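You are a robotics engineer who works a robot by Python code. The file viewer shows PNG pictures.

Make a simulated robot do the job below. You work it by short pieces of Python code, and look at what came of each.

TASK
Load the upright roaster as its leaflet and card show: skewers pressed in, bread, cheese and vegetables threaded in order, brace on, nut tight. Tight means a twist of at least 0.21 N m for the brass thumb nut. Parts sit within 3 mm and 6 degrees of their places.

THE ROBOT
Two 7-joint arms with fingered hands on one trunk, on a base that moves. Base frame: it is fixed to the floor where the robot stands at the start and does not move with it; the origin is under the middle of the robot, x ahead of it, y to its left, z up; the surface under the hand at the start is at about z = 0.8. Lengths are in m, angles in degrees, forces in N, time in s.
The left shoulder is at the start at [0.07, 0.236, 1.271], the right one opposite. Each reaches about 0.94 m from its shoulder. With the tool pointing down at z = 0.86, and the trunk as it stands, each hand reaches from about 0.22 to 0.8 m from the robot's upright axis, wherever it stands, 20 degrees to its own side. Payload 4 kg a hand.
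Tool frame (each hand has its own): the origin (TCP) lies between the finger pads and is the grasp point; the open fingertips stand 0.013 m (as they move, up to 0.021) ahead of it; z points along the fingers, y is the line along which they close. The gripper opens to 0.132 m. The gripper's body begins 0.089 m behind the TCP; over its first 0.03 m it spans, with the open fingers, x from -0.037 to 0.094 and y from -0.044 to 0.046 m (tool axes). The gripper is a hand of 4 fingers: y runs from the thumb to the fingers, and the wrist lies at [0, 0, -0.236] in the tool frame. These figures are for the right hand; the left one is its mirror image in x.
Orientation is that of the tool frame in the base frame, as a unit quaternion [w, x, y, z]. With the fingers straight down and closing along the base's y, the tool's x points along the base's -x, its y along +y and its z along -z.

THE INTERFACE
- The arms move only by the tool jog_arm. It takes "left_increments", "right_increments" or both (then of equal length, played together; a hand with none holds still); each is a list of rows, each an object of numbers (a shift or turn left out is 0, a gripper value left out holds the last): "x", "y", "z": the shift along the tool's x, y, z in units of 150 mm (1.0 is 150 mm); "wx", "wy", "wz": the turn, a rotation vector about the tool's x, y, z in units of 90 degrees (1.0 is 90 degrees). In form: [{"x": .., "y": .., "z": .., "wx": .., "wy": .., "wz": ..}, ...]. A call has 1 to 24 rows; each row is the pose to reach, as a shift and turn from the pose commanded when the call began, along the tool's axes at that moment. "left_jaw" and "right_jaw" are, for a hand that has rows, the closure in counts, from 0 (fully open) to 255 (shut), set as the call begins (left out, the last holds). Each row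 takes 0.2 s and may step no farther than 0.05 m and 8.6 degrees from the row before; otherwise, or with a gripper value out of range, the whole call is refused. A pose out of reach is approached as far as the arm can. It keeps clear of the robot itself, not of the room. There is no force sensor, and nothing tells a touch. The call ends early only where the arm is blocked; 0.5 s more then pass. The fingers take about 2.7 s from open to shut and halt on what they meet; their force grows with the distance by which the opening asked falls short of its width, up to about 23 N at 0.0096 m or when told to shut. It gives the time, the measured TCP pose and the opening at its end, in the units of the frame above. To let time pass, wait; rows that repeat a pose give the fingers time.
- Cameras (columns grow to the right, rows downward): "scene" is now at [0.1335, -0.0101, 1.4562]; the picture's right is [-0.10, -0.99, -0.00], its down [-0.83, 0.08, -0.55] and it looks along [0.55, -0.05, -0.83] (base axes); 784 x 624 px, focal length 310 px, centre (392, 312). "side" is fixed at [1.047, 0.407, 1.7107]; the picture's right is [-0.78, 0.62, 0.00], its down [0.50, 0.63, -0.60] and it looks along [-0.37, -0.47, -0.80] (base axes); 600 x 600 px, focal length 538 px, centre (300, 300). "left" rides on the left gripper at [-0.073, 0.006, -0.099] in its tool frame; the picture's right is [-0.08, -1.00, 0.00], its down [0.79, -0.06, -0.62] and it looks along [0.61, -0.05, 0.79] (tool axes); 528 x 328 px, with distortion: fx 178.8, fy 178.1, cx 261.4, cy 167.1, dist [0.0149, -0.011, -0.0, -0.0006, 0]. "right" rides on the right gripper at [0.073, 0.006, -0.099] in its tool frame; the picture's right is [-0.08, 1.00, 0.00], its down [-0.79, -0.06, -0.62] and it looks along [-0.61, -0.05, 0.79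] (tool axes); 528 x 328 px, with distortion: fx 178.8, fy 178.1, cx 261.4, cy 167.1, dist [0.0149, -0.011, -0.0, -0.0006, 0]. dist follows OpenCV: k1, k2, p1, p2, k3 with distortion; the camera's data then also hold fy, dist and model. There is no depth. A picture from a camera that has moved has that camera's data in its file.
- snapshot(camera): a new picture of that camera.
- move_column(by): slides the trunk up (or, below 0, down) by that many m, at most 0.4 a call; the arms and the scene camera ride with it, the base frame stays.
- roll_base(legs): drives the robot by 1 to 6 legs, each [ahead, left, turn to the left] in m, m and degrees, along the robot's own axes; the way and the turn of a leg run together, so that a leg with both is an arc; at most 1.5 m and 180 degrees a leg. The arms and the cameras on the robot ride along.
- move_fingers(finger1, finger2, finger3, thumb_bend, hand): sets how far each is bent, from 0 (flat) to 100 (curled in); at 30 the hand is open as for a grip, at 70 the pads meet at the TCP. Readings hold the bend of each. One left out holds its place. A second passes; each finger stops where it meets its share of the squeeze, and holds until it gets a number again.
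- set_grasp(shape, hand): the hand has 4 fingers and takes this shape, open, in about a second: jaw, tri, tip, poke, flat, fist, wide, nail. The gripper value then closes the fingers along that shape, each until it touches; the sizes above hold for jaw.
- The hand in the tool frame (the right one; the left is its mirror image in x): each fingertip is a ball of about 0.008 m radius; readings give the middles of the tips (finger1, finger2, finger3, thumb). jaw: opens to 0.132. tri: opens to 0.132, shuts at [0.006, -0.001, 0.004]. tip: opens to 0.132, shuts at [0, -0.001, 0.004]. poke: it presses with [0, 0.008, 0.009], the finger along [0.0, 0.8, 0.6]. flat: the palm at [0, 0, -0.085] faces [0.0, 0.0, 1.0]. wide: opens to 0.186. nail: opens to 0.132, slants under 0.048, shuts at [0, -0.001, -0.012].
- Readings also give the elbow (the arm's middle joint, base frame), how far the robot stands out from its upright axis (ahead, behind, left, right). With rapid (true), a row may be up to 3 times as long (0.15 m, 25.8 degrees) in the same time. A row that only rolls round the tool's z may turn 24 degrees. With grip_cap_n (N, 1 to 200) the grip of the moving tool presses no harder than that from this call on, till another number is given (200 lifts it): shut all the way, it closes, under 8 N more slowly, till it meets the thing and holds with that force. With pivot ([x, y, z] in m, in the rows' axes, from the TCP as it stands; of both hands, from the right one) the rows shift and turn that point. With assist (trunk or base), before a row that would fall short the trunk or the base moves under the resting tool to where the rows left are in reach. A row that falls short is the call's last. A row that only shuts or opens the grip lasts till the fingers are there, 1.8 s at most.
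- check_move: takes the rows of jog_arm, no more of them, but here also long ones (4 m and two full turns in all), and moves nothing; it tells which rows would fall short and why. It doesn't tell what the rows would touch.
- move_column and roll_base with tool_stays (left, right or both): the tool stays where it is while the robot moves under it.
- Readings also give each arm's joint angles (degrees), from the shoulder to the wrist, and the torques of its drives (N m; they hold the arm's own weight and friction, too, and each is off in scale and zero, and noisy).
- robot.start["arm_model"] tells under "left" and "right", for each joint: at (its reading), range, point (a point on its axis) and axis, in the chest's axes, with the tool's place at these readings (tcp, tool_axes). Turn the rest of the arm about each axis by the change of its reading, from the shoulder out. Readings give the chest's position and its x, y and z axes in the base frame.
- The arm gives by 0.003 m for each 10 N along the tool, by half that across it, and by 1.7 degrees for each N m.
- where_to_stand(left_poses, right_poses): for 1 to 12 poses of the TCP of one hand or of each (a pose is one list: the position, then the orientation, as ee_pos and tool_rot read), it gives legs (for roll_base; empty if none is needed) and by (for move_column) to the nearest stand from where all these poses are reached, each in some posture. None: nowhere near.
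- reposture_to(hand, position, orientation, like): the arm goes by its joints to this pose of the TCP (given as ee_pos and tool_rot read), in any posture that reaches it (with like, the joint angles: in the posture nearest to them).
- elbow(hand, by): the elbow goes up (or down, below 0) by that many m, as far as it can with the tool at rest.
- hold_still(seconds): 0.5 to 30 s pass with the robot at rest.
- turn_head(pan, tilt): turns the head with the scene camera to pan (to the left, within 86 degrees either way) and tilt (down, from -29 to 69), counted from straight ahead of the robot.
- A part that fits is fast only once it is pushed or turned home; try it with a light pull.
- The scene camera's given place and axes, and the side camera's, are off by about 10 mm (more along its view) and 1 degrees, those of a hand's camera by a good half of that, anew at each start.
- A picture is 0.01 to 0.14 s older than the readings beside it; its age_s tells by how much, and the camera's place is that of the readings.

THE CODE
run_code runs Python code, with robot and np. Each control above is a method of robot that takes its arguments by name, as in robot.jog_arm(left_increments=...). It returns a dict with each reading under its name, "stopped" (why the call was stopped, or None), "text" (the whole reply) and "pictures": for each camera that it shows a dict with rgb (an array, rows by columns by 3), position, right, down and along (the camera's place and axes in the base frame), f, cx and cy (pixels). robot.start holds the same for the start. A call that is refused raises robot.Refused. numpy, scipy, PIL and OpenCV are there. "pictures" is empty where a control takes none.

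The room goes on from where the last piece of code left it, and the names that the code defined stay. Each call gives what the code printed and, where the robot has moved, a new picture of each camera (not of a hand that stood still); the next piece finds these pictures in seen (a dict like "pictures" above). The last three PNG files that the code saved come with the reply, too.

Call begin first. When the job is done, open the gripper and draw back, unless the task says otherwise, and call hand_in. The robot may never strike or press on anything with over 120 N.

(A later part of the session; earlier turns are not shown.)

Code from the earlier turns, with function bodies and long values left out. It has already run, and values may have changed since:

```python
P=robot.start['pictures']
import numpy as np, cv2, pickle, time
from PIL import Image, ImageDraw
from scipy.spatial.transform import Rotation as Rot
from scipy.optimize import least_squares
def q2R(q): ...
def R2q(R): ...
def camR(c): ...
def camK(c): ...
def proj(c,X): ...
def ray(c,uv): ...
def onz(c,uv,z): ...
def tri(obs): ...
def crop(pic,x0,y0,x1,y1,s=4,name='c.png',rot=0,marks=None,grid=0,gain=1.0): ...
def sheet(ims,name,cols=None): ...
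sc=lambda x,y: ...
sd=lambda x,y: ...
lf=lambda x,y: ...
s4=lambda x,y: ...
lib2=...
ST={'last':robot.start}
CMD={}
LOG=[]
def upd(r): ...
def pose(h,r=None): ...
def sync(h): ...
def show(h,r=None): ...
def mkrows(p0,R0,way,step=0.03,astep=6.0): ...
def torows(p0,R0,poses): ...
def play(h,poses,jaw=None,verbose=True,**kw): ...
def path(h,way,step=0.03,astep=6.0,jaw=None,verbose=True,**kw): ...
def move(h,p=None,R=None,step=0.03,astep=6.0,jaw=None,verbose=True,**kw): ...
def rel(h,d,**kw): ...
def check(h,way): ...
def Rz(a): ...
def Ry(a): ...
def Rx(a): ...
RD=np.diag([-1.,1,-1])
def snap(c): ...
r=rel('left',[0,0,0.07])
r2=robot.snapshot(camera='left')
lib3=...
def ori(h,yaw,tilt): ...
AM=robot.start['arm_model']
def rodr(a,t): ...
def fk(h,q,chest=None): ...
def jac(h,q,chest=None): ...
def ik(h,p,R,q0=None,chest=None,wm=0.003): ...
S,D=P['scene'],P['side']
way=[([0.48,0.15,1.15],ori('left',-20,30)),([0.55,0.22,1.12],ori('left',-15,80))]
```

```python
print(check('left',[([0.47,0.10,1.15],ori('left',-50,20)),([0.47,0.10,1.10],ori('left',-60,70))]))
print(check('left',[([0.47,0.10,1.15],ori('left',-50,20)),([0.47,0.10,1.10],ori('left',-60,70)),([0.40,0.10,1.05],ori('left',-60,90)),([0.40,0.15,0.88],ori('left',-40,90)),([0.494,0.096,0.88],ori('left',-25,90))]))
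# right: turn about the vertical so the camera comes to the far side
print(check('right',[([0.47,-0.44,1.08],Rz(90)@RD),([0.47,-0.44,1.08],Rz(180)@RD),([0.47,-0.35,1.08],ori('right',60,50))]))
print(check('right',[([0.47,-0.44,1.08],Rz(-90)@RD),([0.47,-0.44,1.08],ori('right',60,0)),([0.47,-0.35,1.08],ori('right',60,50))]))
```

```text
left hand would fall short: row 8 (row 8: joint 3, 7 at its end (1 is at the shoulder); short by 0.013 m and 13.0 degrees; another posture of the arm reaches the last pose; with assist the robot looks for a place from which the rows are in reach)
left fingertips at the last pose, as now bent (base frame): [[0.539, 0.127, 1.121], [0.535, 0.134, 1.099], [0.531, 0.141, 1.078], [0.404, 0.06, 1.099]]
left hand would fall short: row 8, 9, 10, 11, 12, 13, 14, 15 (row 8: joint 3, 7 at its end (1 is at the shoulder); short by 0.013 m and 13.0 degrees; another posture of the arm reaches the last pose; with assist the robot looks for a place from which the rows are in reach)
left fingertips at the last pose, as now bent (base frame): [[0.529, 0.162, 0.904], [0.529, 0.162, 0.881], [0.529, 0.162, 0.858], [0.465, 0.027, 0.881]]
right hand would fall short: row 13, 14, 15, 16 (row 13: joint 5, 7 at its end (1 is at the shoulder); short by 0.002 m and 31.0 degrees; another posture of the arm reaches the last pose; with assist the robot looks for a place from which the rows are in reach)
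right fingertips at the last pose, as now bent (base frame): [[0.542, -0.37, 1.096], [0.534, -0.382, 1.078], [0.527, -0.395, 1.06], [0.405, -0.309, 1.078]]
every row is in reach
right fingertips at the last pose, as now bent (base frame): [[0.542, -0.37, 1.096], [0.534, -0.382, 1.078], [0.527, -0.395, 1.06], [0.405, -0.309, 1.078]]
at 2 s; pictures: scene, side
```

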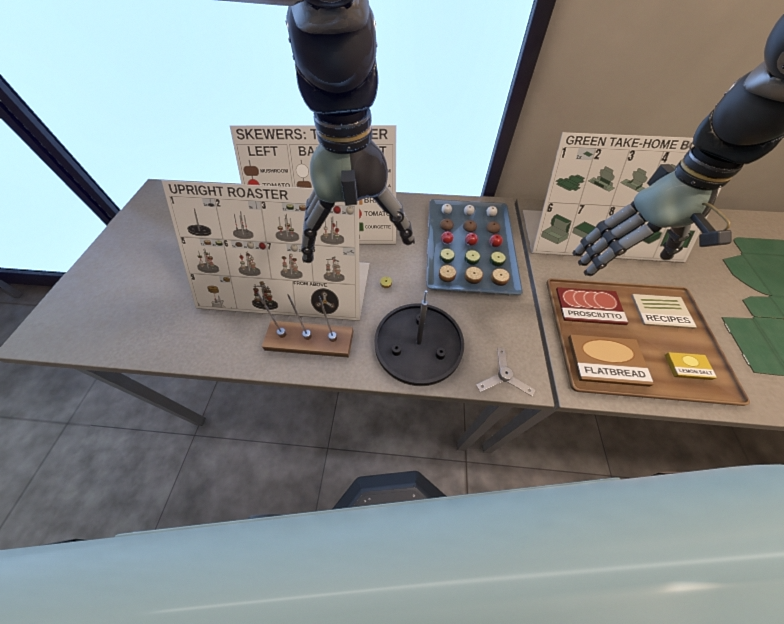

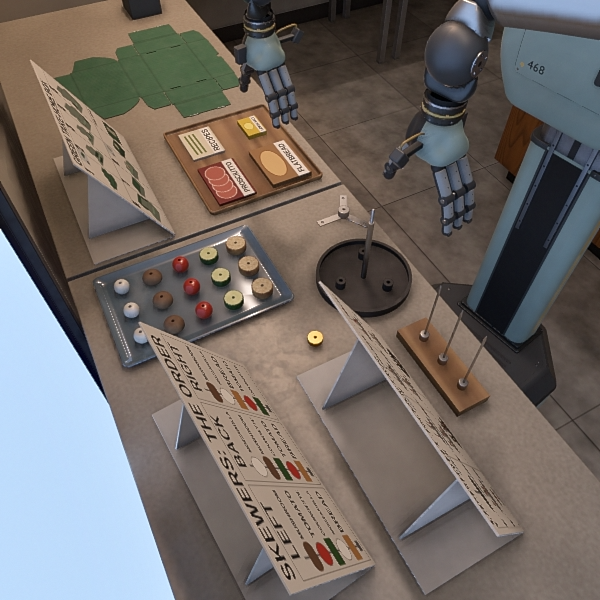

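```python
path('right',[([0.47,-0.44,1.08],Rz(-90)@RD),([0.47,-0.44,1.08],ori('right',60,0)),([0.47,-0.35,1.08],ori('right',60,50))],astep=7)
move('left',[0.47,0.10,1.16],ori('left',-50,30))
r=upd(robot.elbow(hand='left',by=-0.2)); print(r['text'])
```

```text
right t 8.4 p [ 0.4688 -0.3489  1.0799] err mm [-1.2  1.1 -0.1] deg [-0.28  0.02 -0.14] gap 0.1319 q [-14.7, 72.8, 34.6, 116.1, -74.0, 23.9, 146.8] stop None
left t 11.0 p [0.4675 0.1    1.1618] err mm [-2.5  0.   1.8] deg [ 0.16 -0.14 -0.16] gap 0.1321 q [135.2, 50.4, -109.4, 132.6, -56.6, 13.9, -140.5] stop None
time_s: 12.6
left_ee_pos: [0.4674, 0.1005, 1.162]
left_tool_rot: [0.235, 0.408, 0.875, -0.108]
left_finger_gap: 0.1321
left_shape: jaw
left_bend: [30.0, 30.0, 30.0, 30.0]
left_fingertips: [[-0.0228, 0.0745, 0.0056], [-0.0005, 0.0743, 0.005], [0.0229, 0.0735, 0.0041], [-0.0001, -0.0761, 0.0045]]
left_joint angles: [101.7, 49.5, -67.5, 131.0, -83.3, 9.2, -143.5]
left_joint torques: [15.68, -1.8, 7.14, -1.57, 0.53, -0.2, -0.01]
left_elbow: [0.3085, 0.4812, 1.329]
left hand out of reach, approached as far as the arm can: row 1
right_ee_pos: [0.4673, -0.3483, 1.0797]
right_tool_rot: [-0.21, 0.786, 0.452, 0.365]
right_finger_gap: 0.1319
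right_shape: jaw
right_bend: [30.0, 30.0, 30.0, 30.0]
right_fingertips: [[0.023, 0.0742, 0.0052], [-0.0004, 0.0738, 0.0056], [-0.0235, 0.0739, 0.0045], [0.0001, -0.0751, 0.0039]]
right_joint angles: [-14.4, 73.2, 34.8, 115.9, -74.3, 24.3, 147.1]
right_joint torques: [7.74, 16.35, 9.02, 1.5, 1.26, 0.32, -0.01]
right_elbow: [0.0731, -0.5752, 1.1826]
trunk travel left (down, up): [-0.75, 0.19]
robot x, y, heading: [-0.0003, -0.0013, -0.0]
stands out: [0.554, 0.288, 0.556, 0.646]
chest position: [0.0036, -0.0007, 1.2686]
chest axes: [[1.0, 0.0001, -0.0027], [-0.0001, 1.0, 0.0009], [0.0027, -0.0009, 1.0]]
head pan, tilt: [-5.8, 56.4]
at 13 s; pictures: scene, right, left, side
```

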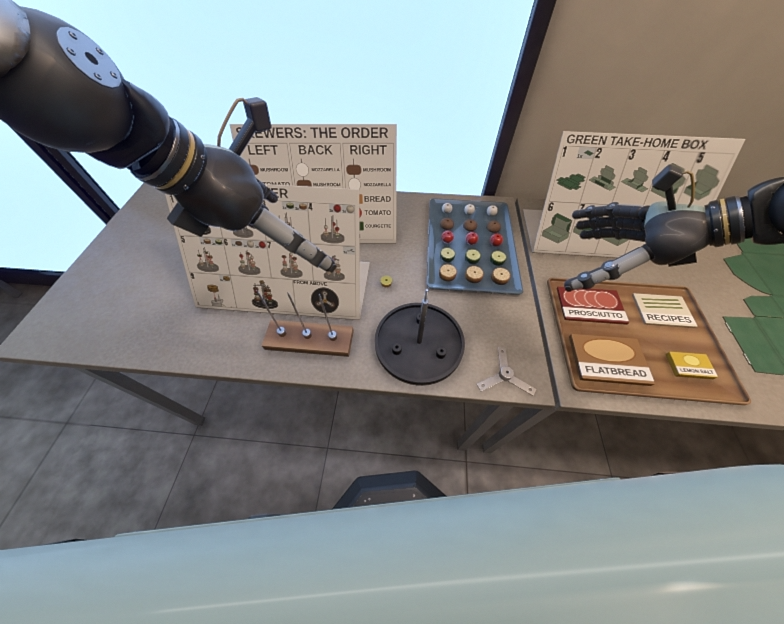

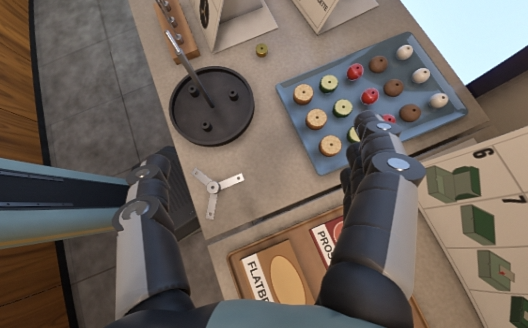

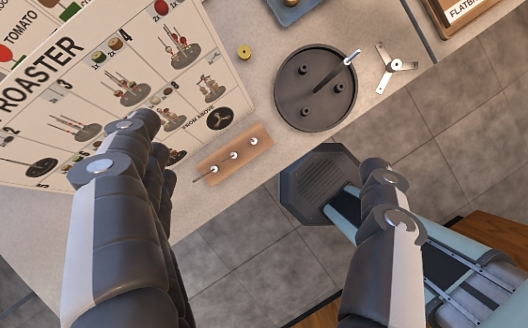

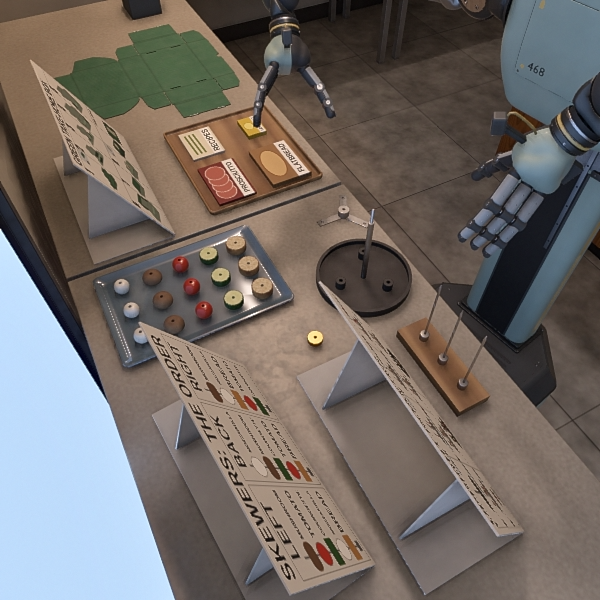

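```python
lib4=r'''
def segpts(a,b,d=0.01):
    a,b=np.array(a,float),np.array(b,float); n=max(2,int(np.linalg.norm(b-a)/d)+1); return a+(b-a)*np.linspace(0,1,n)[:,None]
def quadpts(a,b,c,d,s=0.015):
    A=segpts(a,d,s); B=np.array(b)+(np.array(c)-np.array(b))*np.linspace(0,1,len(A))[:,None]
    return np.vstack([segpts(x,y,s) for x,y in zip(A,B)])
OBS={}
def handsph(h,p,R,gap=0.132):
    s=[]; m=1 if h=='right' else -1
    for x in (-0.02,0.02):
        for y in (-0.025,0.025):
            for z in (-0.105,-0.13): s.append((x,y,z,0.022))
    for z in (-0.16,-0.18,-0.2): s.append((0,0,z,0.04))
    s+=[(0,0,-0.236,0.06),(m*0.078,0.006,-0.108,0.022),(m*0.055,0.006,-0.115,0.018),(m*0.07,0.006,-0.14,0.015)]
    g=gap/2+0.008
    for x,sg in ((0.023,1),(0,1),(-0.023,1),(0,-1)):
        mid=0.033+0.55*(g-0.008)
        for t in np.linspace(0,1,5):
            s.append((x,sg*(0.03+(mid-0.03)*t),-0.095+0.06*t,0.012))
            s.append((x,sg*(mid+(g-mid)*t),-0.035+0.04*t,0.012-0.003*t))
    s=np.array(s); return p+s[:,:3]@R.T, s[:,3]
def clear(h,p,R,gap=0.132,skip=()):
    c,r=handsph(h,np.array(p,float),R,gap); out={}
    for k,(pts,ro) in OBS.items():
        if k in skip: continue
        out[k]=(np.linalg.norm(c[:,None]-pts[None],axis=2)-r[:,None]).min()-ro
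    on=c[:,0]>0.36+0.18*(c[:,1]+0.1)-0.05
    if on.any() and 'table' not in skip: out['table']=(c[on,2]-r[on]).min()-ZT
    return out
def clearway(h,way,gap=0.132,skip=(),start=None):
    ps=mkrows(*(start or CMD[h]),way,0.015,4); best={}
    for p,R in ps:
        for k,v in clear(h,p,R,gap,skip).items(): best[k]=min(best.get(k,9),v)
    return {k:round(float(v),3) for k,v in sorted(best.items(),key=lambda x:x[1])[:4]}
VIEWS=[]
def grab(c,tag=''):
    pic=snap(c); pic['cam']=c; pic['tag']=tag; pic['read']={k:v for k,v in ST['last'].items() if k not in('pictures','text','arm_model')}
    VIEWS.append(pic); return pic
'''
open('lib4.py','w').write(lib4); exec(lib4)
ZT=0.79
S=seen['scene']
gb=[onz(S,(534,251),.79),onz(S,(690,262),.79),onz(S,(743,138),1.055),onz(S,(563,131),1.055)]; print(gb)
print('edge',onz(S,(0,359),.79),onz(S,(555,406),.79))
OBS['post']=(segpts([.470,-.105,.8],[.470,-.105,1.003]),0.007)
for i,xy in enumerate([(0.494,0.0965),(0.505,0.157),(0.516,0.217)]): OBS['sk%d'%(i+1)]=(segpts([*xy,.8],[*xy,.982]),0.003)
OBS['leaf']=(quadpts((0.637,0.447,0.79),(0.561,0.032,0.79),(0.693,0.008,1.055),(0.772,0.423,1.055)),0.003)
OBS['card']=(quadpts((0.865,0.335,0.79),(0.82,-0.087,0.79),(0.955,-0.099,1.058),(1.0,0.32,1.058)),0.003)
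OBS['green']=(quadpts(*gb),0.003)
for k in ['scene','side','left','right']:
    p=dict(P[k]); p['cam']=k; p['tag']='start'; VIEWS.append(p)
for k in ['scene','side','left','right']: grab(k,'a')
wayR=[([0.50,-0.28,0.98],ori('right',60,50)),([0.62,-0.28,0.93],ori('right',45,45)),([0.72,-0.28,0.93],ori('right',20,50)),([0.70,-0.25,0.95],ori('right',10,75)),([0.60,-0.22,0.95],ori('right',70,70)),([0.47,-0.22,0.92],ori('right',90,65)),([0.40,-0.20,0.92],ori('right',50,70)),([0.40,-0.28,0.90],ori('right',70,45))]
st=CMD['right']
for w in wayR:
    print(clearway('right',[w],start=st)); st=(np.array(w[0]),w[1])
print(check('right',wayR))
```

```text
[array([ 0.7412, -0.4914,  0.79  ]), array([ 0.6537, -0.9214,  0.79  ]), array([ 0.8158, -0.9418,  1.055 ]), array([ 0.893 , -0.5172,  1.055 ])]
edge [0.5309 0.8708 0.79  ] [ 0.2943 -0.3755  0.79  ]
{'post': 0.123, 'table': 0.16, 'green': 0.284, 'leaf': 0.314}
{'table': 0.111, 'post': 0.114, 'green': 0.189, 'leaf': 0.24}
{'table': 0.11, 'green': 0.148, 'post': 0.15, 'card': 0.196}
{'table': 0.113, 'post': 0.118, 'green': 0.153, 'leaf': 0.185}
{'post': 0.09, 'table': 0.128, 'leaf': 0.178, 'green': 0.191}
{'post': 0.079, 'table': 0.098, 'leaf': 0.226, 'card': 0.248}
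{'table': 0.098, 'post': 0.107, 'leaf': 0.234, 'sk1': 0.274}
{'table': 0.081, 'post': 0.122, 'sk1': 0.286, 'leaf': 0.295}
every row is in reach
right fingertips at the last pose, as now bent (base frame): [[0.475, -0.286, 0.914], [0.469, -0.301, 0.898], [0.464, -0.316, 0.881], [0.329, -0.251, 0.898]]
at 13 s; pictures: scene, side
```

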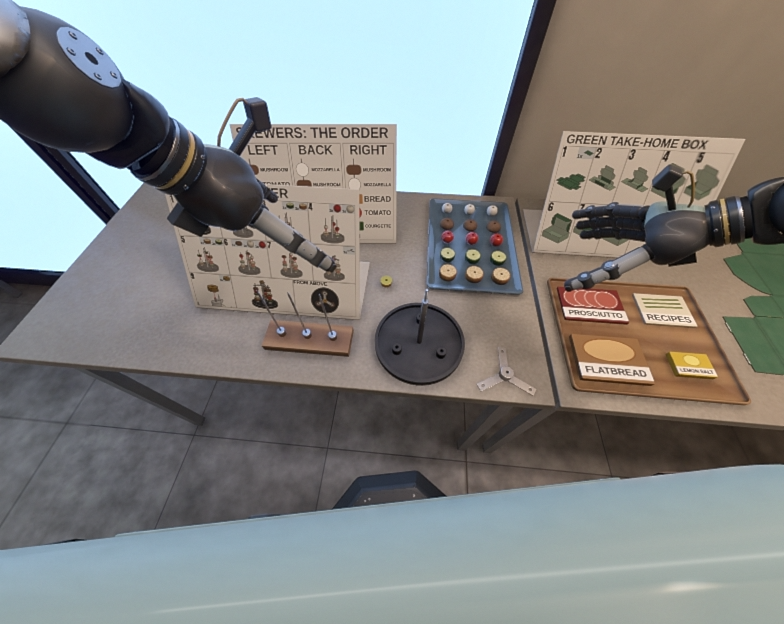

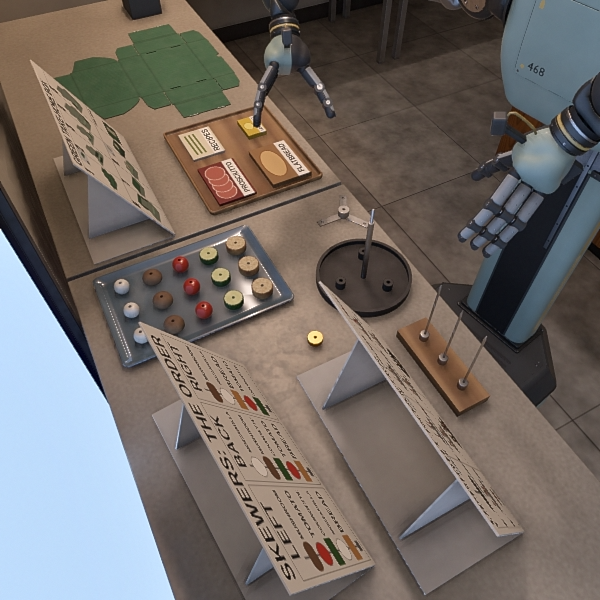

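```python
ims=[]
for w in wayR:
    move('right',w[0],w[1]); upd(robot.hold_still(seconds=0.6)); show('right')
    ims.append(Image.fromarray(grab('right','cal')['rgb']))
sheet(ims,'a.png',3)
```

```text
right t 14.8 p [ 0.5    -0.2819  0.9802] err mm [ 0.  -1.9  0.2] deg [-0.24  0.04 -0.23] gap 0.1319 q [0.6, 75.6, -3.6, 116.5, -52.2, 13.6, 147.4] stop None
right t 15.4 p [ 0.4999 -0.2818  0.9802] err mm [-0.1 -1.8  0.2] deg [-0.24  0.04 -0.23] gap 0.1319 q [0.6, 75.6, -3.6, 116.5, -52.2, 13.6, 147.4] stop None
right t 16.9 p [ 0.6211 -0.2817  0.9309] err mm [ 1.1 -1.7  0.9] deg [0.08 0.07 0.24] gap 0.1319 q [29.3, 56.0, -23.8, 97.7, -61.7, -7.4, 147.9] stop None
right t 17.5 p [ 0.6213 -0.2816  0.9309] err mm [ 1.3 -1.6  0.9] deg [-0.02  0.03  0.2 ] gap 0.1319 q [29.3, 56.0, -23.9, 97.7, -61.6, -7.5, 147.9] stop None
right t 18.9 p [ 0.7185 -0.2798  0.9318] err mm [-1.5  0.2  1.8] deg [0.09 0.27 0.15] gap 0.1319 q [32.3, 44.4, -25.6, 92.2, -47.9, -30.0, 155.8] stop None
right t 19.5 p [ 0.7181 -0.2801  0.932 ] err mm [-1.9 -0.1  2. ] deg [-0.14  0.12  0.15] gap 0.1319 q [32.2, 44.5, -25.6, 92.3, -47.7, -30.0, 155.7] stop None
right t 20.9 p [ 0.7004 -0.2482  0.9504] err mm [0.4 1.8 0.4] deg [-0.26  0.16 -0.06] gap 0.1319 q [11.7, 40.9, -28.2, 104.9, 3.1, -28.2, 132.5] stop None
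right t 21.5 p [ 0.7002 -0.2481  0.9506] err mm [0.2 1.9 0.6] deg [-0.26  0.16 -0.06] gap 0.1319 q [11.6, 40.9, -28.2, 105.0, 3.1, -28.3, 132.6] stop None
right t 24.1 p [ 0.5981 -0.2186  0.9497] err mm [-1.9  1.4 -0.3] deg [0.25 0.07 0.09] gap 0.1319 q [33.2, 57.2, -38.6, 85.8, -47.8, 32.5, 127.0] stop None
right t 24.7 p [ 0.5997 -0.2199  0.9499] err mm [-0.3  0.1 -0.1] deg [-0.09  0.23 -0.05] gap 0.1319 q [33.2, 57.2, -38.6, 85.7, -47.7, 32.4, 127.0] stop None
right t 26.1 p [ 0.4693 -0.2176  0.9204] err mm [-0.7  2.4  0.4] deg [-0.18 -0.05 -0.22] gap 0.1319 q [34.1, 65.9, -48.0, 94.6, -57.1, 40.7, 113.7] stop None
right t 26.7 p [ 0.4696 -0.2177  0.9204] err mm [-0.4  2.3  0.4] deg [-0.11  0.02 -0.18] gap 0.1319 q [34.2, 65.9, -48.0, 94.5, -57.3, 40.7, 113.7] stop None
right t 28.6 p [ 0.3975 -0.1973  0.9207] err mm [-2.5  2.7  0.7] deg [-0.31  0.16 -0.17] gap 0.1319 q [-15.5, 88.3, -44.0, 131.3, 19.5, 7.3, 136.9] stop None
right t 29.2 p [ 0.3975 -0.1972  0.9208] err mm [-2.5  2.8  0.8] deg [-0.16  0.06 -0.1 ] gap 0.1319 q [-15.5, 88.3, -44.0, 131.2, 19.5, 7.4, 136.9] stop None
right t 30.8 p [ 0.4014 -0.2792  0.8996] err mm [ 1.4  0.8 -0.4] deg [0.15 0.05 0.04] gap 0.1319 q [-8.7, 95.0, -24.7, 122.4, -24.9, 17.9, 139.5] stop None
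right t 31.4 p [ 0.4014 -0.2788  0.8997] err mm [ 1.4  1.2 -0.3] deg [0.12 0.1  0.12] gap 0.1319 q [-8.7, 95.0, -24.6, 122.4, -25.1, 17.8, 139.5] stop None
at 31 s; pictures: scene, right, side, a.png
```

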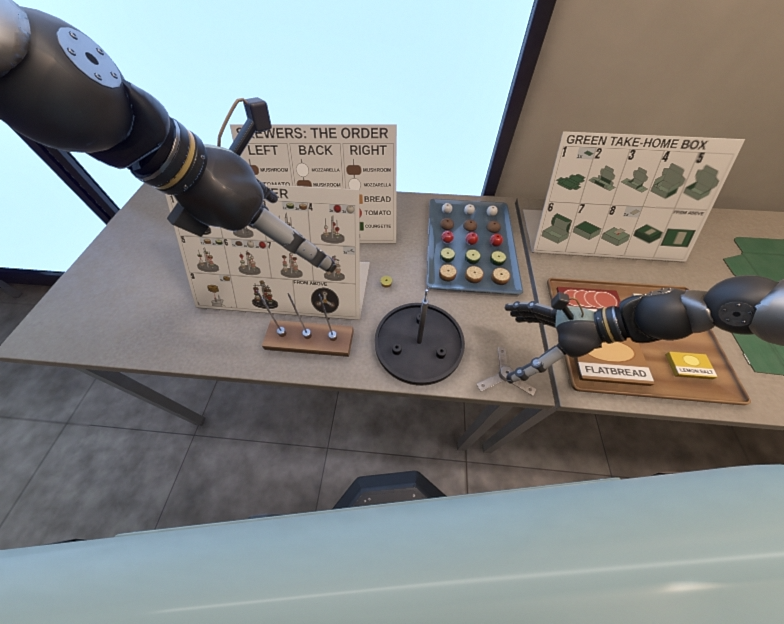

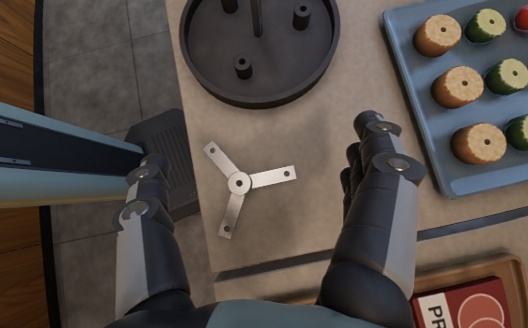

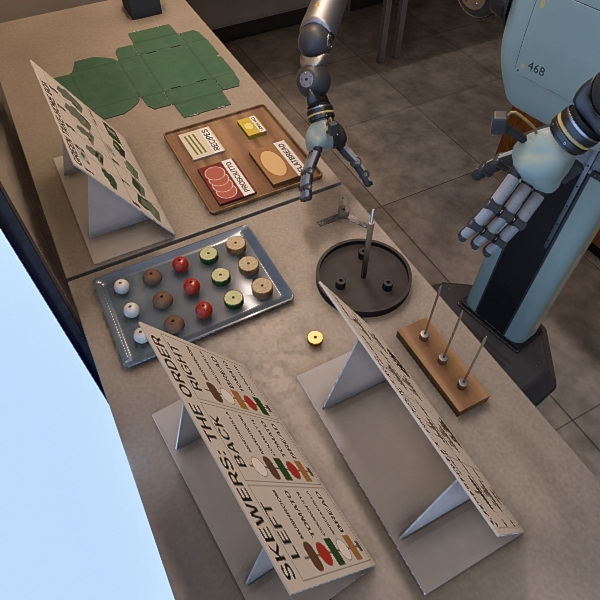

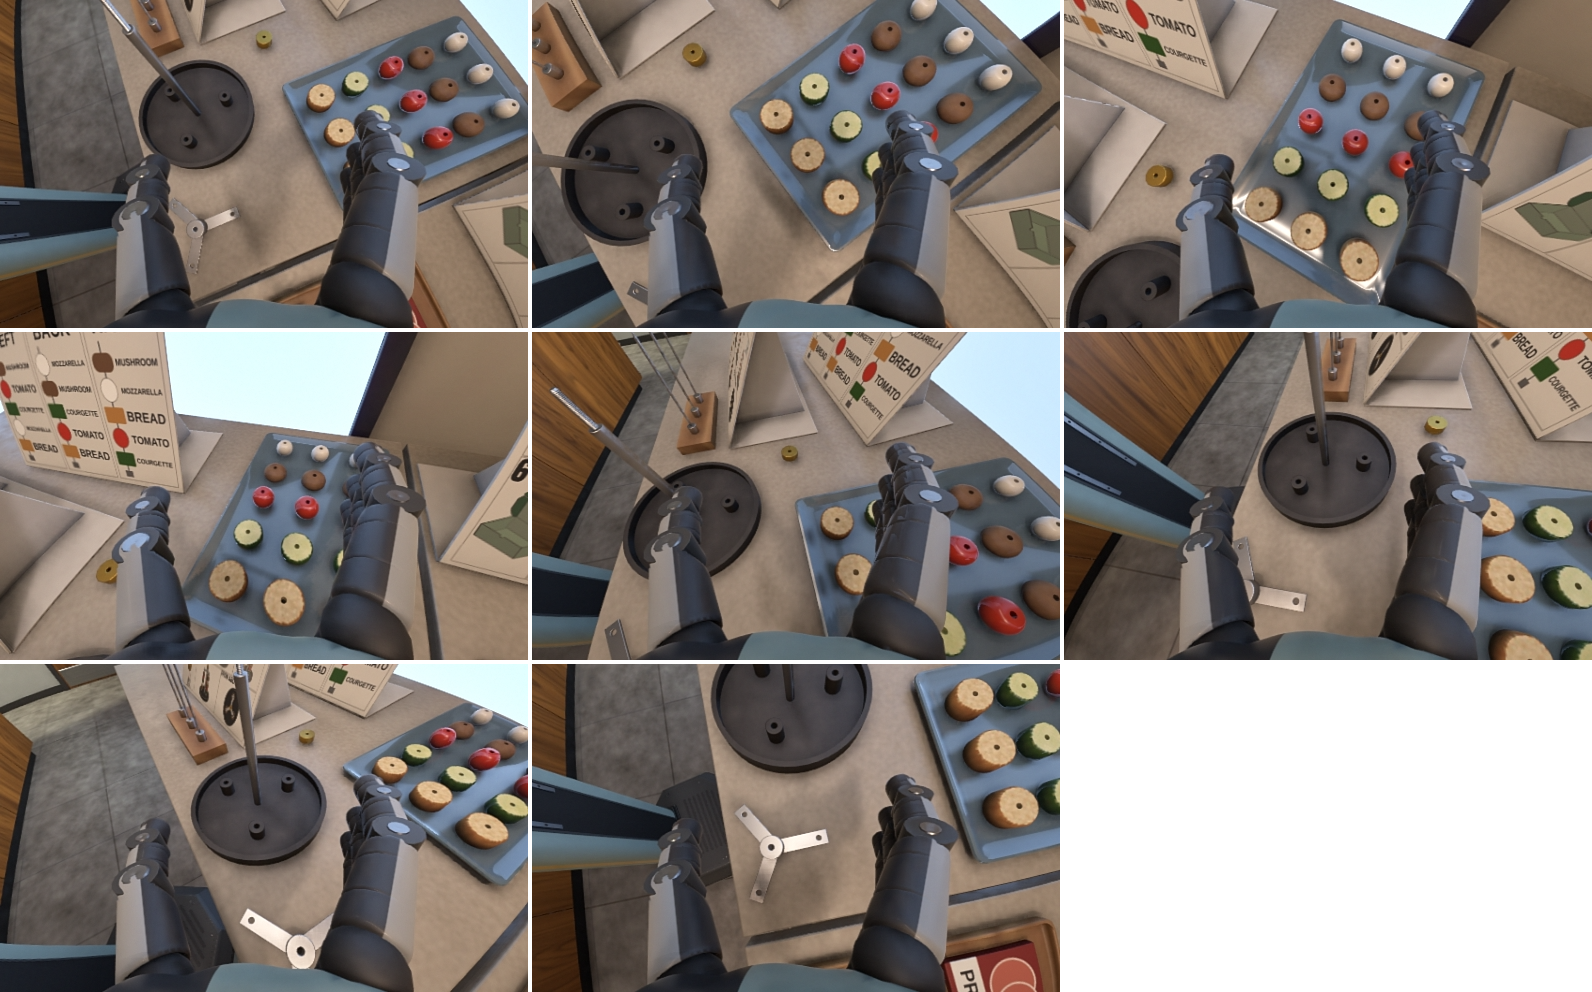

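```python
wayL=[([0.50,0.03,1.10],ori('left',-60,55)),([0.55,-0.03,1.08],ori('left',-50,65)),([0.50,0.10,1.08],ori('left',-45,85)),([0.38,0.05,1.04],ori('left',-60,75)),([0.38,0.0,0.92],ori('left',-50,75)),([0.40,0.10,0.90],ori('left',-25,90)),([0.42,0.18,0.90],ori('left',-15,90))]
st=CMD['left']
for w in wayL:
    print(clearway('left',[w],start=st)); st=(np.array(w[0]),w[1])
print(check('left',wayL))
```

```text
{'sk1': 0.106, 'sk2': 0.121, 'post': 0.121, 'leaf': 0.127}
{'post': 0.067, 'leaf': 0.07, 'sk1': 0.103, 'sk2': 0.123}
{'sk2': 0.067, 'post': 0.07, 'sk3': 0.074, 'leaf': 0.077}
{'sk1': 0.039, 'sk2': 0.052, 'sk3': 0.074, 'leaf': 0.141}
{'sk1': 0.043, 'sk2': 0.084, 'table': 0.097, 'sk3': 0.13}
{'sk1': 0.041, 'sk2': 0.056, 'table': 0.075, 'sk3': 0.084}
{'sk2': 0.059, 'sk3': 0.063, 'table': 0.075, 'sk1': 0.077}
left hand would fall short: row 5, 6, 7, 8, 9, 10, 11, 12, 13, 14 (row 5: joint 3, 7 at its end (1 is at the shoulder); short by 0.043 m and 6.0 degrees; another posture of the arm reaches the last pose; with assist the robot looks for a place from which the rows are in reach)
left fingertips at the last pose, as now bent (base frame): [[0.443, 0.251, 0.924], [0.443, 0.251, 0.901], [0.443, 0.251, 0.878], [0.403, 0.107, 0.901]]
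at 31 s; pictures: scene, side
```

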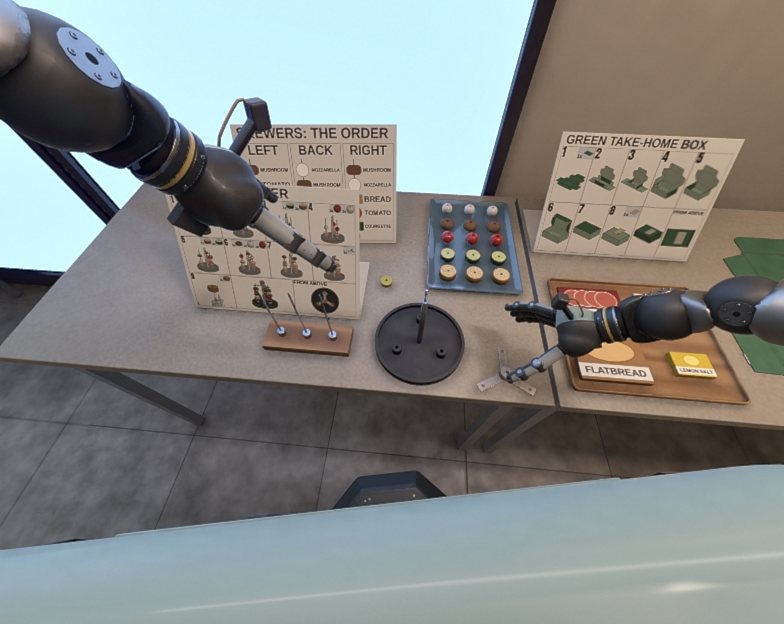

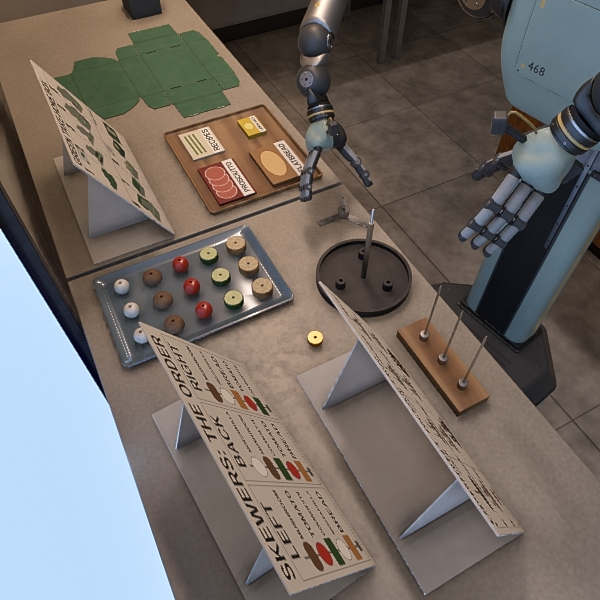

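```python
ims=[]
sync('left')
w=wayL[0]; move('left',w[0],w[1]); upd(robot.hold_still(seconds=0.6)); ims.append(Image.fromarray(grab('left','cal')['rgb']))
r=upd(robot.elbow(hand='left',by=-0.3)); show('left'); print(r['left_elbow'])
print(check('left',wayL[1:]))
```

```text
left t 32.8 p [0.5025 0.0284 1.0999] err mm [ 2.5 -1.6 -0.1] deg [-0.29  0.08 -0.24] gap 0.1321 q [78.1, 58.1, -72.6, 132.6, -45.0, -10.8, -172.1] stop None
left t 34.1 p [0.5022 0.0282 1.1001] err mm [ 2.2 -1.8  0.1] deg [-0.3  -0.03 -0.08] gap 0.1321 q [76.0, 57.9, -70.7, 132.5, -45.7, -11.1, -172.7] stop None
[0.2773, 0.5139, 1.2344]
left hand would fall short: row 3, 4, 5, 6, 7, 8, 9, 10, 11, 12 (row 3: joint 3, 7 at its end (1 is at the shoulder); short by 0.042 m and 6.0 degrees; another posture of the arm reaches the last pose; with assist the robot looks for a place from which the rows are in reach)
left fingertips at the last pose, as now bent (base frame): [[0.445, 0.249, 0.922], [0.445, 0.249, 0.899], [0.445, 0.249, 0.876], [0.406, 0.104, 0.9]]
at 34 s; pictures: scene, left, side
```

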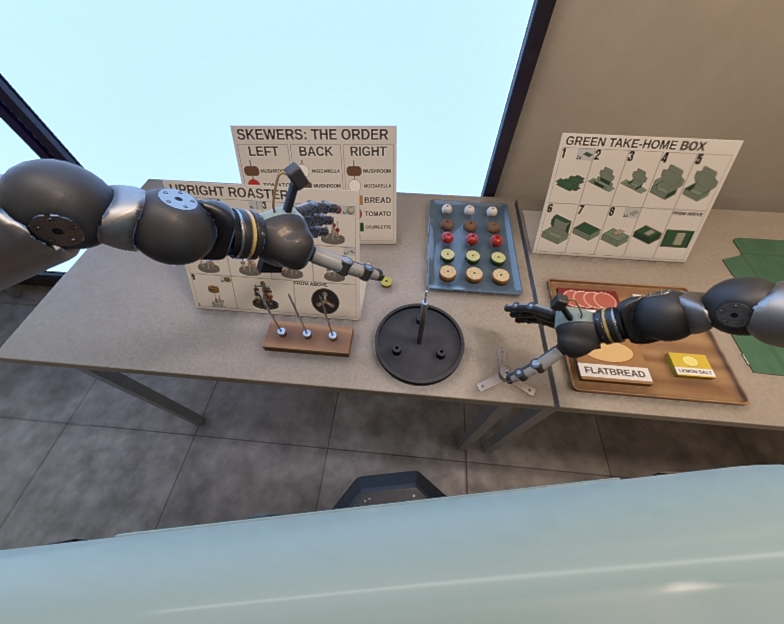

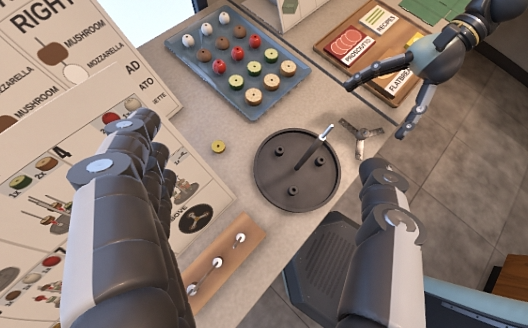

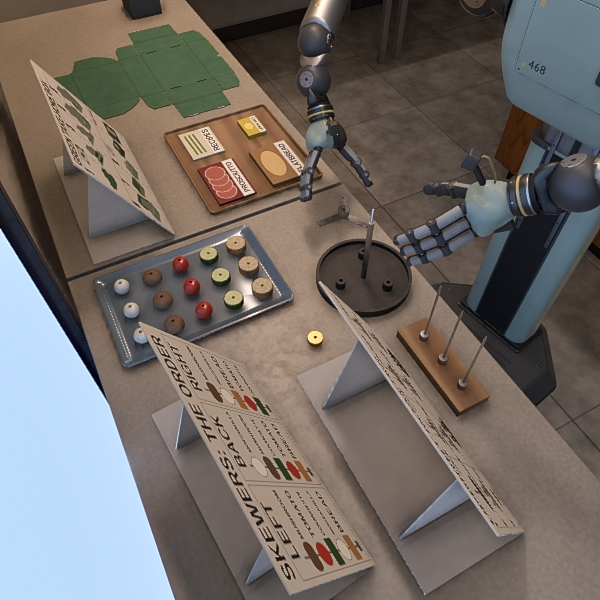

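```python
def selfmotion(h,p,R,q0,n=40,step=6,sgn=1):
    q=np.array(q0,float); out=[]; prev=None
    for k in range(n):
        for it in range(15):
            pp,RR,pts,_=fk(h,q); e=np.r_[p-pp,Rot.from_matrix(R@RR.T).as_rotvec()]
            if np.linalg.norm(e)<1e-5: break
            dq=np.linalg.pinv(jac(h,q))@e; q+=np.degrees(dq)*min(1,0.3/np.abs(dq).max())
        out.append((q.copy(),pts[3]))
        nv=np.linalg.svd(jac(h,q))[2][-1]
        if prev is None:
            if (fk(h,q+nv)[2][3][2]-pts[3][2])*sgn>0: nv=-nv
        elif nv@prev<0: nv=-nv
        prev=nv; q=q+nv*step
    return out
qL=ST['last']['left_joint angles']
for w in [wayL[0],(np.array([0.50,-0.03,1.08]),ori('left',-80,70)),wayL[4],(np.array([0.494,0.096,0.88]),ori('left',-25,90))]:
    print(w[0])
    for q,e in selfmotion('left',np.array(w[0]),w[1],qL,n=12,step=18): print('   ',q.round(0),e.round(2))
```

```text
[0.5, 0.03, 1.1]
    [  76.   58.  -71.  132.  -46.  -11. -173.] [0.28 0.51 1.23]
    [  66.   55.  -58.  132.  -53.  -12. -174.] [0.28 0.51 1.2 ]
    [  57.   51.  -46.  132.  -61.  -14. -175.] [0.28 0.49 1.16]
    [  49.   45.  -35.  131.  -70.  -16. -177.] [0.28 0.47 1.12]
    [  43.   37.  -24.  130.  -81.  -18. -178.] [0.29 0.43 1.08]
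    [  39.   28.  -15.  130.  -92.  -21. -179.] [0.29 0.39 1.05]
    [  37.   18.   -7.  129. -104.  -24. -180.] [0.3  0.34 1.03]
    [  37.    8.    0.  128. -116.  -28. -180.] [0.3  0.28 1.01]
    [  38.   -2.    8.  127. -128.  -31. -178.] [0.31 0.23 1.02]
    [  40.  -11.   15.  126. -141.  -34. -176.] [0.31 0.17 1.03]
    [  43.  -20.   22.  125. -154.  -36. -172.] [0.32 0.13 1.05]
    [  48.  -28.   30.  124. -166.  -38. -168.] [0.32 0.09 1.08]
[ 0.5  -0.03  1.08]
    [  65.   53.  -73.  119.  -28.    9. -199.] [0.28 0.49 1.18]
    [  56.   50.  -61.  118.  -36.    8. -202.] [0.28 0.48 1.15]
    [  47.   46.  -49.  118.  -44.    6. -205.] [0.27 0.47 1.11]
    [  40.   40.  -37.  117.  -54.    3. -208.] [0.27 0.45 1.08]
    [  35.   33.  -27.  116.  -64.    0. -211.] [0.26 0.41 1.04]
    [  31.   25.  -17.  115.  -75.   -4. -214.] [0.26 0.37 1.01]
    [  29.   16.   -8.  114.  -86.   -9. -216.] [0.26 0.32 0.99]
    [  28.    6.    0.  112.  -97.  -14. -217.] [0.26 0.27 0.98]
    [  29.   -3.    9.  110. -108.  -20. -218.] [0.26 0.22 0.98]
    [  31.  -12.   17.  108. -120.  -26. -217.] [0.27 0.17 0.99]
    [  35.  -20.   26.  107. -131.  -32. -214.] [0.28 0.13 1.01]
    [  40.  -26.   35.  105. -142.  -36. -210.] [0.29 0.1  1.04]
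[0.38, 0.0, 0.92]
    [  22.   56.  -89.  133.   29.  -17. -243.] [0.15 0.51 1.07]
    [  11.   55.  -76.  133.   22.  -16. -245.] [0.12 0.5  1.05]
    [   1.   53.  -63.  133.   15.  -16. -246.] [0.09 0.5  1.04]
    [  -9.   49.  -51.  133.    7.  -16. -248.] [0.05 0.48 1.03]
    [ -17.   43.  -40.  133.   -1.  -16. -251.] [0.01 0.46 1.01]
    [ -24.   36.  -29.  133.  -11.  -16. -253.] [-0.02  0.43  0.99]
    [ -29.   27.  -20.  133.  -22.  -16. -256.] [-0.06  0.38  0.98]
    [ -32.   17.  -12.  133.  -34.  -18. -259.] [-0.08  0.33  0.97]
    [ -33.    6.   -4.  132.  -46.  -19. -262.] [-0.09  0.27  0.97]
    [ -33.   -5.    4.  132.  -57.  -21. -264.] [-0.1   0.21  0.97]
    [ -32.  -15.   11.  131.  -69.  -23. -266.] [-0.08  0.15  0.97]
    [ -29.  -25.   19.  130.  -81.  -26. -268.] [-0.06  0.1   0.98]
[0.494 0.096 0.88 ]
    [  17.   46.  -87.  109.   57.   -3. -237.] [0.15 0.47 1.02]
    [   8.   45.  -74.  110.   49.   -1. -241.] [0.12 0.46 1.01]
    [  -1.   43.  -62.  110.   41.    2. -244.] [0.08 0.45 1.  ]
    [  -9.   39.  -50.  111.   32.    4. -248.] [0.05 0.43 0.99]
    [ -15.   33.  -39.  112.   22.    6. -252.] [0.01 0.41 0.97]
    [ -21.   27.  -29.  112.   12.    7. -257.] [-0.02  0.38  0.96]
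    [ -25.   19.  -19.  112.    0.    7. -262.] [-0.04  0.34  0.96]
    [ -27.   10.  -10.  112.  -11.    7. -267.] [-0.06  0.29  0.95]
    [ -28.    1.   -2.  112.  -23.    6. -273.] [-0.07  0.24  0.95]
    [ -28.   -8.    6.  111.  -35.    4. -278.] [-0.06  0.19  0.95]
    [ -26.  -17.   15.  110.  -46.    1. -283.] [-0.05  0.14  0.96]
    [ -22.  -26.   25.  109.  -56.   -3. -287.] [-0.03  0.1   0.97]
at 34 s; pictures: none, as the robot has not moved
```

```python
sync('left'); p,R=CMD['left']
way=[(p+[-0.03,0,0.02],R@Rz(-80)),(p+[-0.03,0,0.02],R@Rz(-160)),(p+[-0.03,0,0.02],R@Rz(-240)),(p+[-0.03,0,0.02],R@Rz(-300)),([0.47,-0.03,1.09],ori('left',-80,75)@Rz(15))]
print(clearway('left',way))
path('left',way[:4],astep=8)
print(check('left',way[4:]))
```

```text
{'sk1': 0.06, 'sk2': 0.094, 'post': 0.1, 'leaf': 0.127}
left t 43.4 p [0.471  0.0301 1.1203] err mm [-1.2  1.9  0.2] deg [-0.22  0.37  0.39] gap 0.1321 q [72.0, 57.3, -57.3, 138.7, -55.9, -10.6, 135.8] stop None
every row is in reach
left fingertips at the last pose, as now bent (base frame): [[0.536, -0.032, 1.129], [0.541, -0.025, 1.107], [0.546, -0.019, 1.086], [0.397, -0.04, 1.07]]
at 43 s; pictures: scene, left, side
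```

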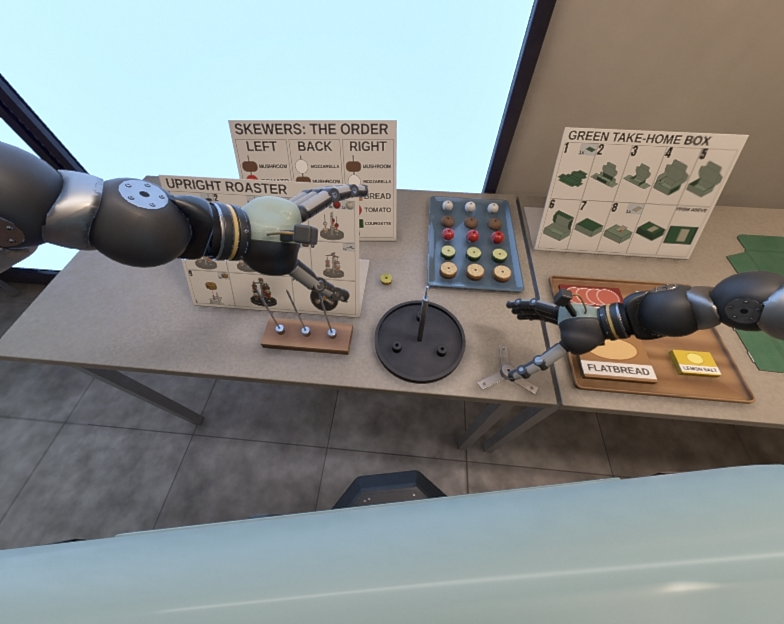

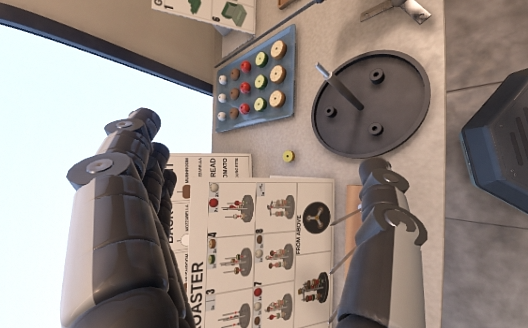

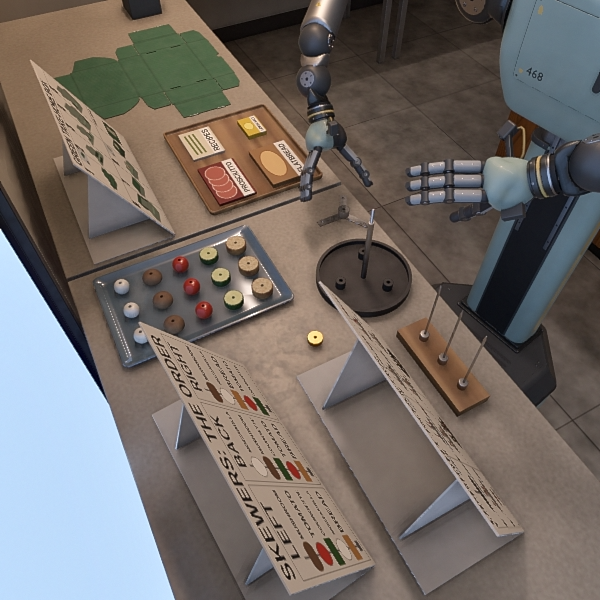

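```python
grab('left','cal')
path('left',way[4:]); upd(robot.hold_still(seconds=0.6)); grab('left','cal')
r=upd(robot.elbow(hand='left',by=-0.12)); show('left'); print(r['left_elbow'],r['chest position'])
wayL=[([0.42,-0.03,1.07],ori('left',-70,85)),([0.38,0.0,1.04],ori('left',-60,80)),([0.38,0.0,0.92],ori('left',-50,75)),([0.40,0.10,0.90],ori('left',-25,90)),([0.43,0.19,0.90],ori('left',-15,90)),([0.43,0.19,0.98],ori('left',-15,100))]
st=CMD['left']
for w in wayL:
    print(clearway('left',[w],start=st)); st=(np.array(w[0]),w[1])
print(check('left',wayL))
```

```text
left t 45.4 p [ 0.4688 -0.0286  1.0896] err mm [-1.2  1.4 -0.4] deg [0.18 0.2  0.08] gap 0.1321 q [50.2, 54.3, -57.7, 125.7, -30.4, 7.1, 143.5] stop None
left t 47.5 p [ 0.4687 -0.029   1.0899] err mm [-1.3  1.  -0.1] deg [0.14 0.01 0.11] gap 0.1321 q [27.3, 33.1, -20.4, 123.9, -63.3, 0.7, 135.4] stop None
[0.2326, 0.4142, 1.0103] [0.0034, -0.0022, 1.2617]
{'sk1': 0.082, 'post': 0.093, 'sk2': 0.109, 'sk3': 0.126}
{'sk1': 0.071, 'post': 0.099, 'sk2': 0.114, 'sk3': 0.161}
{'sk1': 0.063, 'table': 0.097, 'sk2': 0.109, 'post': 0.125}
{'sk1': 0.041, 'sk2': 0.056, 'table': 0.075, 'sk3': 0.084}
{'sk3': 0.057, 'sk2': 0.058, 'sk1': 0.069, 'table': 0.075}
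{'sk3': 0.06, 'sk1': 0.069, 'sk2': 0.086, 'table': 0.086}
left hand would fall short: row 3 (row 3: joint 4 at its end (1 is at the shoulder); short by 0.012 m and 2.0 degrees; another posture of the arm reaches the last pose; with assist the robot looks for a place from which the rows are in reach)
left fingertips at the last pose, as now bent (base frame): [[0.449, 0.263, 1.004], [0.453, 0.262, 0.981], [0.456, 0.261, 0.959], [0.413, 0.117, 0.981]]
at 47 s; pictures: scene, left, side
```

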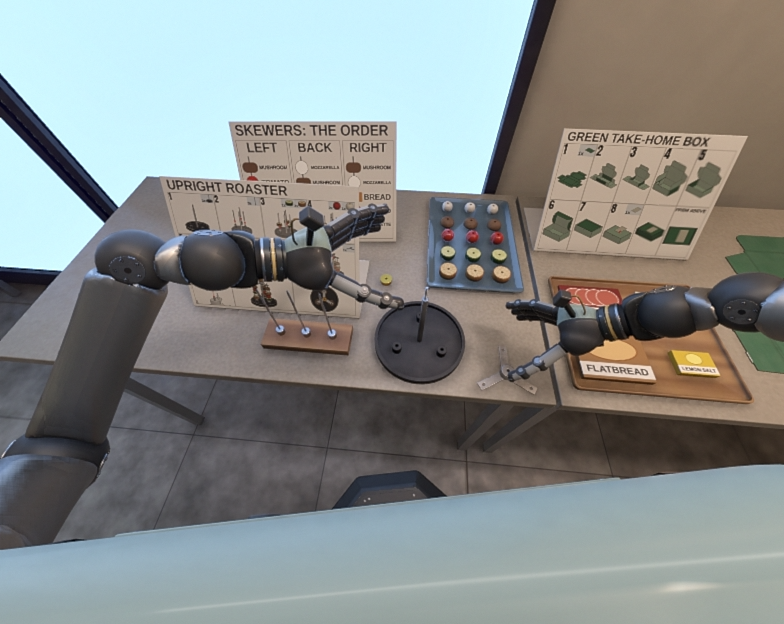

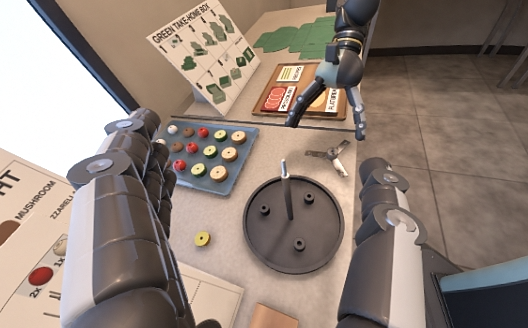

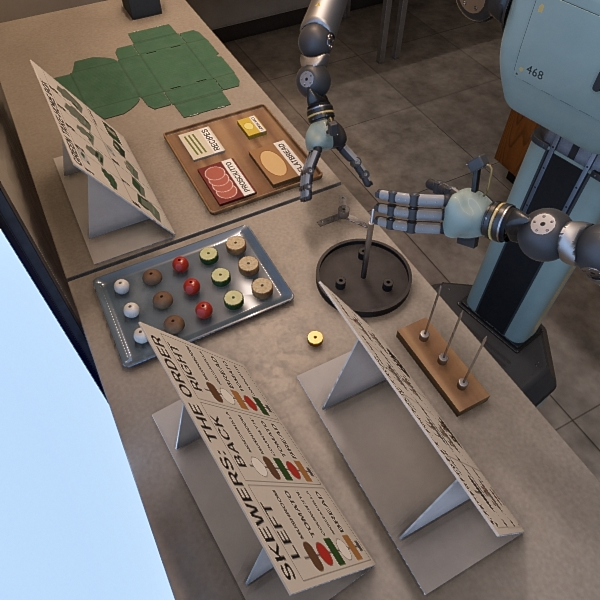

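```python
wayL[1]=([0.39,-0.03,1.0],ori('left',-68,80))
wayL[0]=([0.41,-0.03,1.06],ori('left',-75,85))
print(clearway('left',wayL)); t=check('left',wayL); print(t)
assert 'every row' in t
ims=[]
for w in wayL:
    move('left',w[0],w[1],verbose=False); upd(robot.hold_still(seconds=0.6)); show('left')
    ims.append(Image.fromarray(grab('left','cal')['rgb']))
sheet(ims,'a.png',3)
crop(VIEWS[-1],0,0,528,328,3,'b.png')
```

```text
{'sk1': 0.041, 'sk2': 0.056, 'sk3': 0.057, 'table': 0.075}
every row is in reach
left fingertips at the last pose, as now bent (base frame): [[0.449, 0.263, 1.004], [0.453, 0.262, 0.981], [0.456, 0.261, 0.959], [0.413, 0.117, 0.981]]
left t 49.4 p [ 0.4085 -0.0284  1.0596] err mm [-1.5  1.6 -0.4] deg [0.08 0.04 0.19] gap 0.1321 q [2.3, 32.2, -14.6, 133.6, -50.6, -0.7, 137.1] stop None
left t 51.7 p [ 0.3898 -0.0263  1.0002] err mm [-0.2  3.7  0.2] deg [0.34 0.04 0.16] gap 0.1321 q [-9.0, 30.9, -15.4, 135.7, -45.9, -10.0, 127.6] stop None
left t 53.6 p [0.3799 0.0034 0.9213] err mm [-0.1  3.4  1.3] deg [-0.18  0.08 -0.29] gap 0.1322 q [-30.4, 23.3, -15.1, 134.9, -28.2, -17.7, 104.9] stop None
left t 55.7 p [0.4004 0.1004 0.9002] err mm [0.4 0.4 0.2] deg [-0.1  -0.06  0.25] gap 0.1322 q [-44.4, 11.8, -9.6, 125.1, -9.9, 10.7, 89.9] stop None
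left t 57.6 p [0.429  0.1905 0.8996] err mm [-1.   0.5 -0.4] deg [0.12 0.31 0.29] gap 0.1322 q [-44.0, 11.0, -1.3, 124.5, -6.1, 10.6, 95.8] stop None
left t 59.6 p [0.4309 0.1919 0.9808] err mm [0.9 1.9 0.8] deg [ 0.2  -0.09  0.42] gap 0.1322 q [-44.7, 10.7, -0.1, 131.1, -5.8, 15.0, 96.9] stop None
at 60 s; pictures: scene, left, side, a.png, b.png
```

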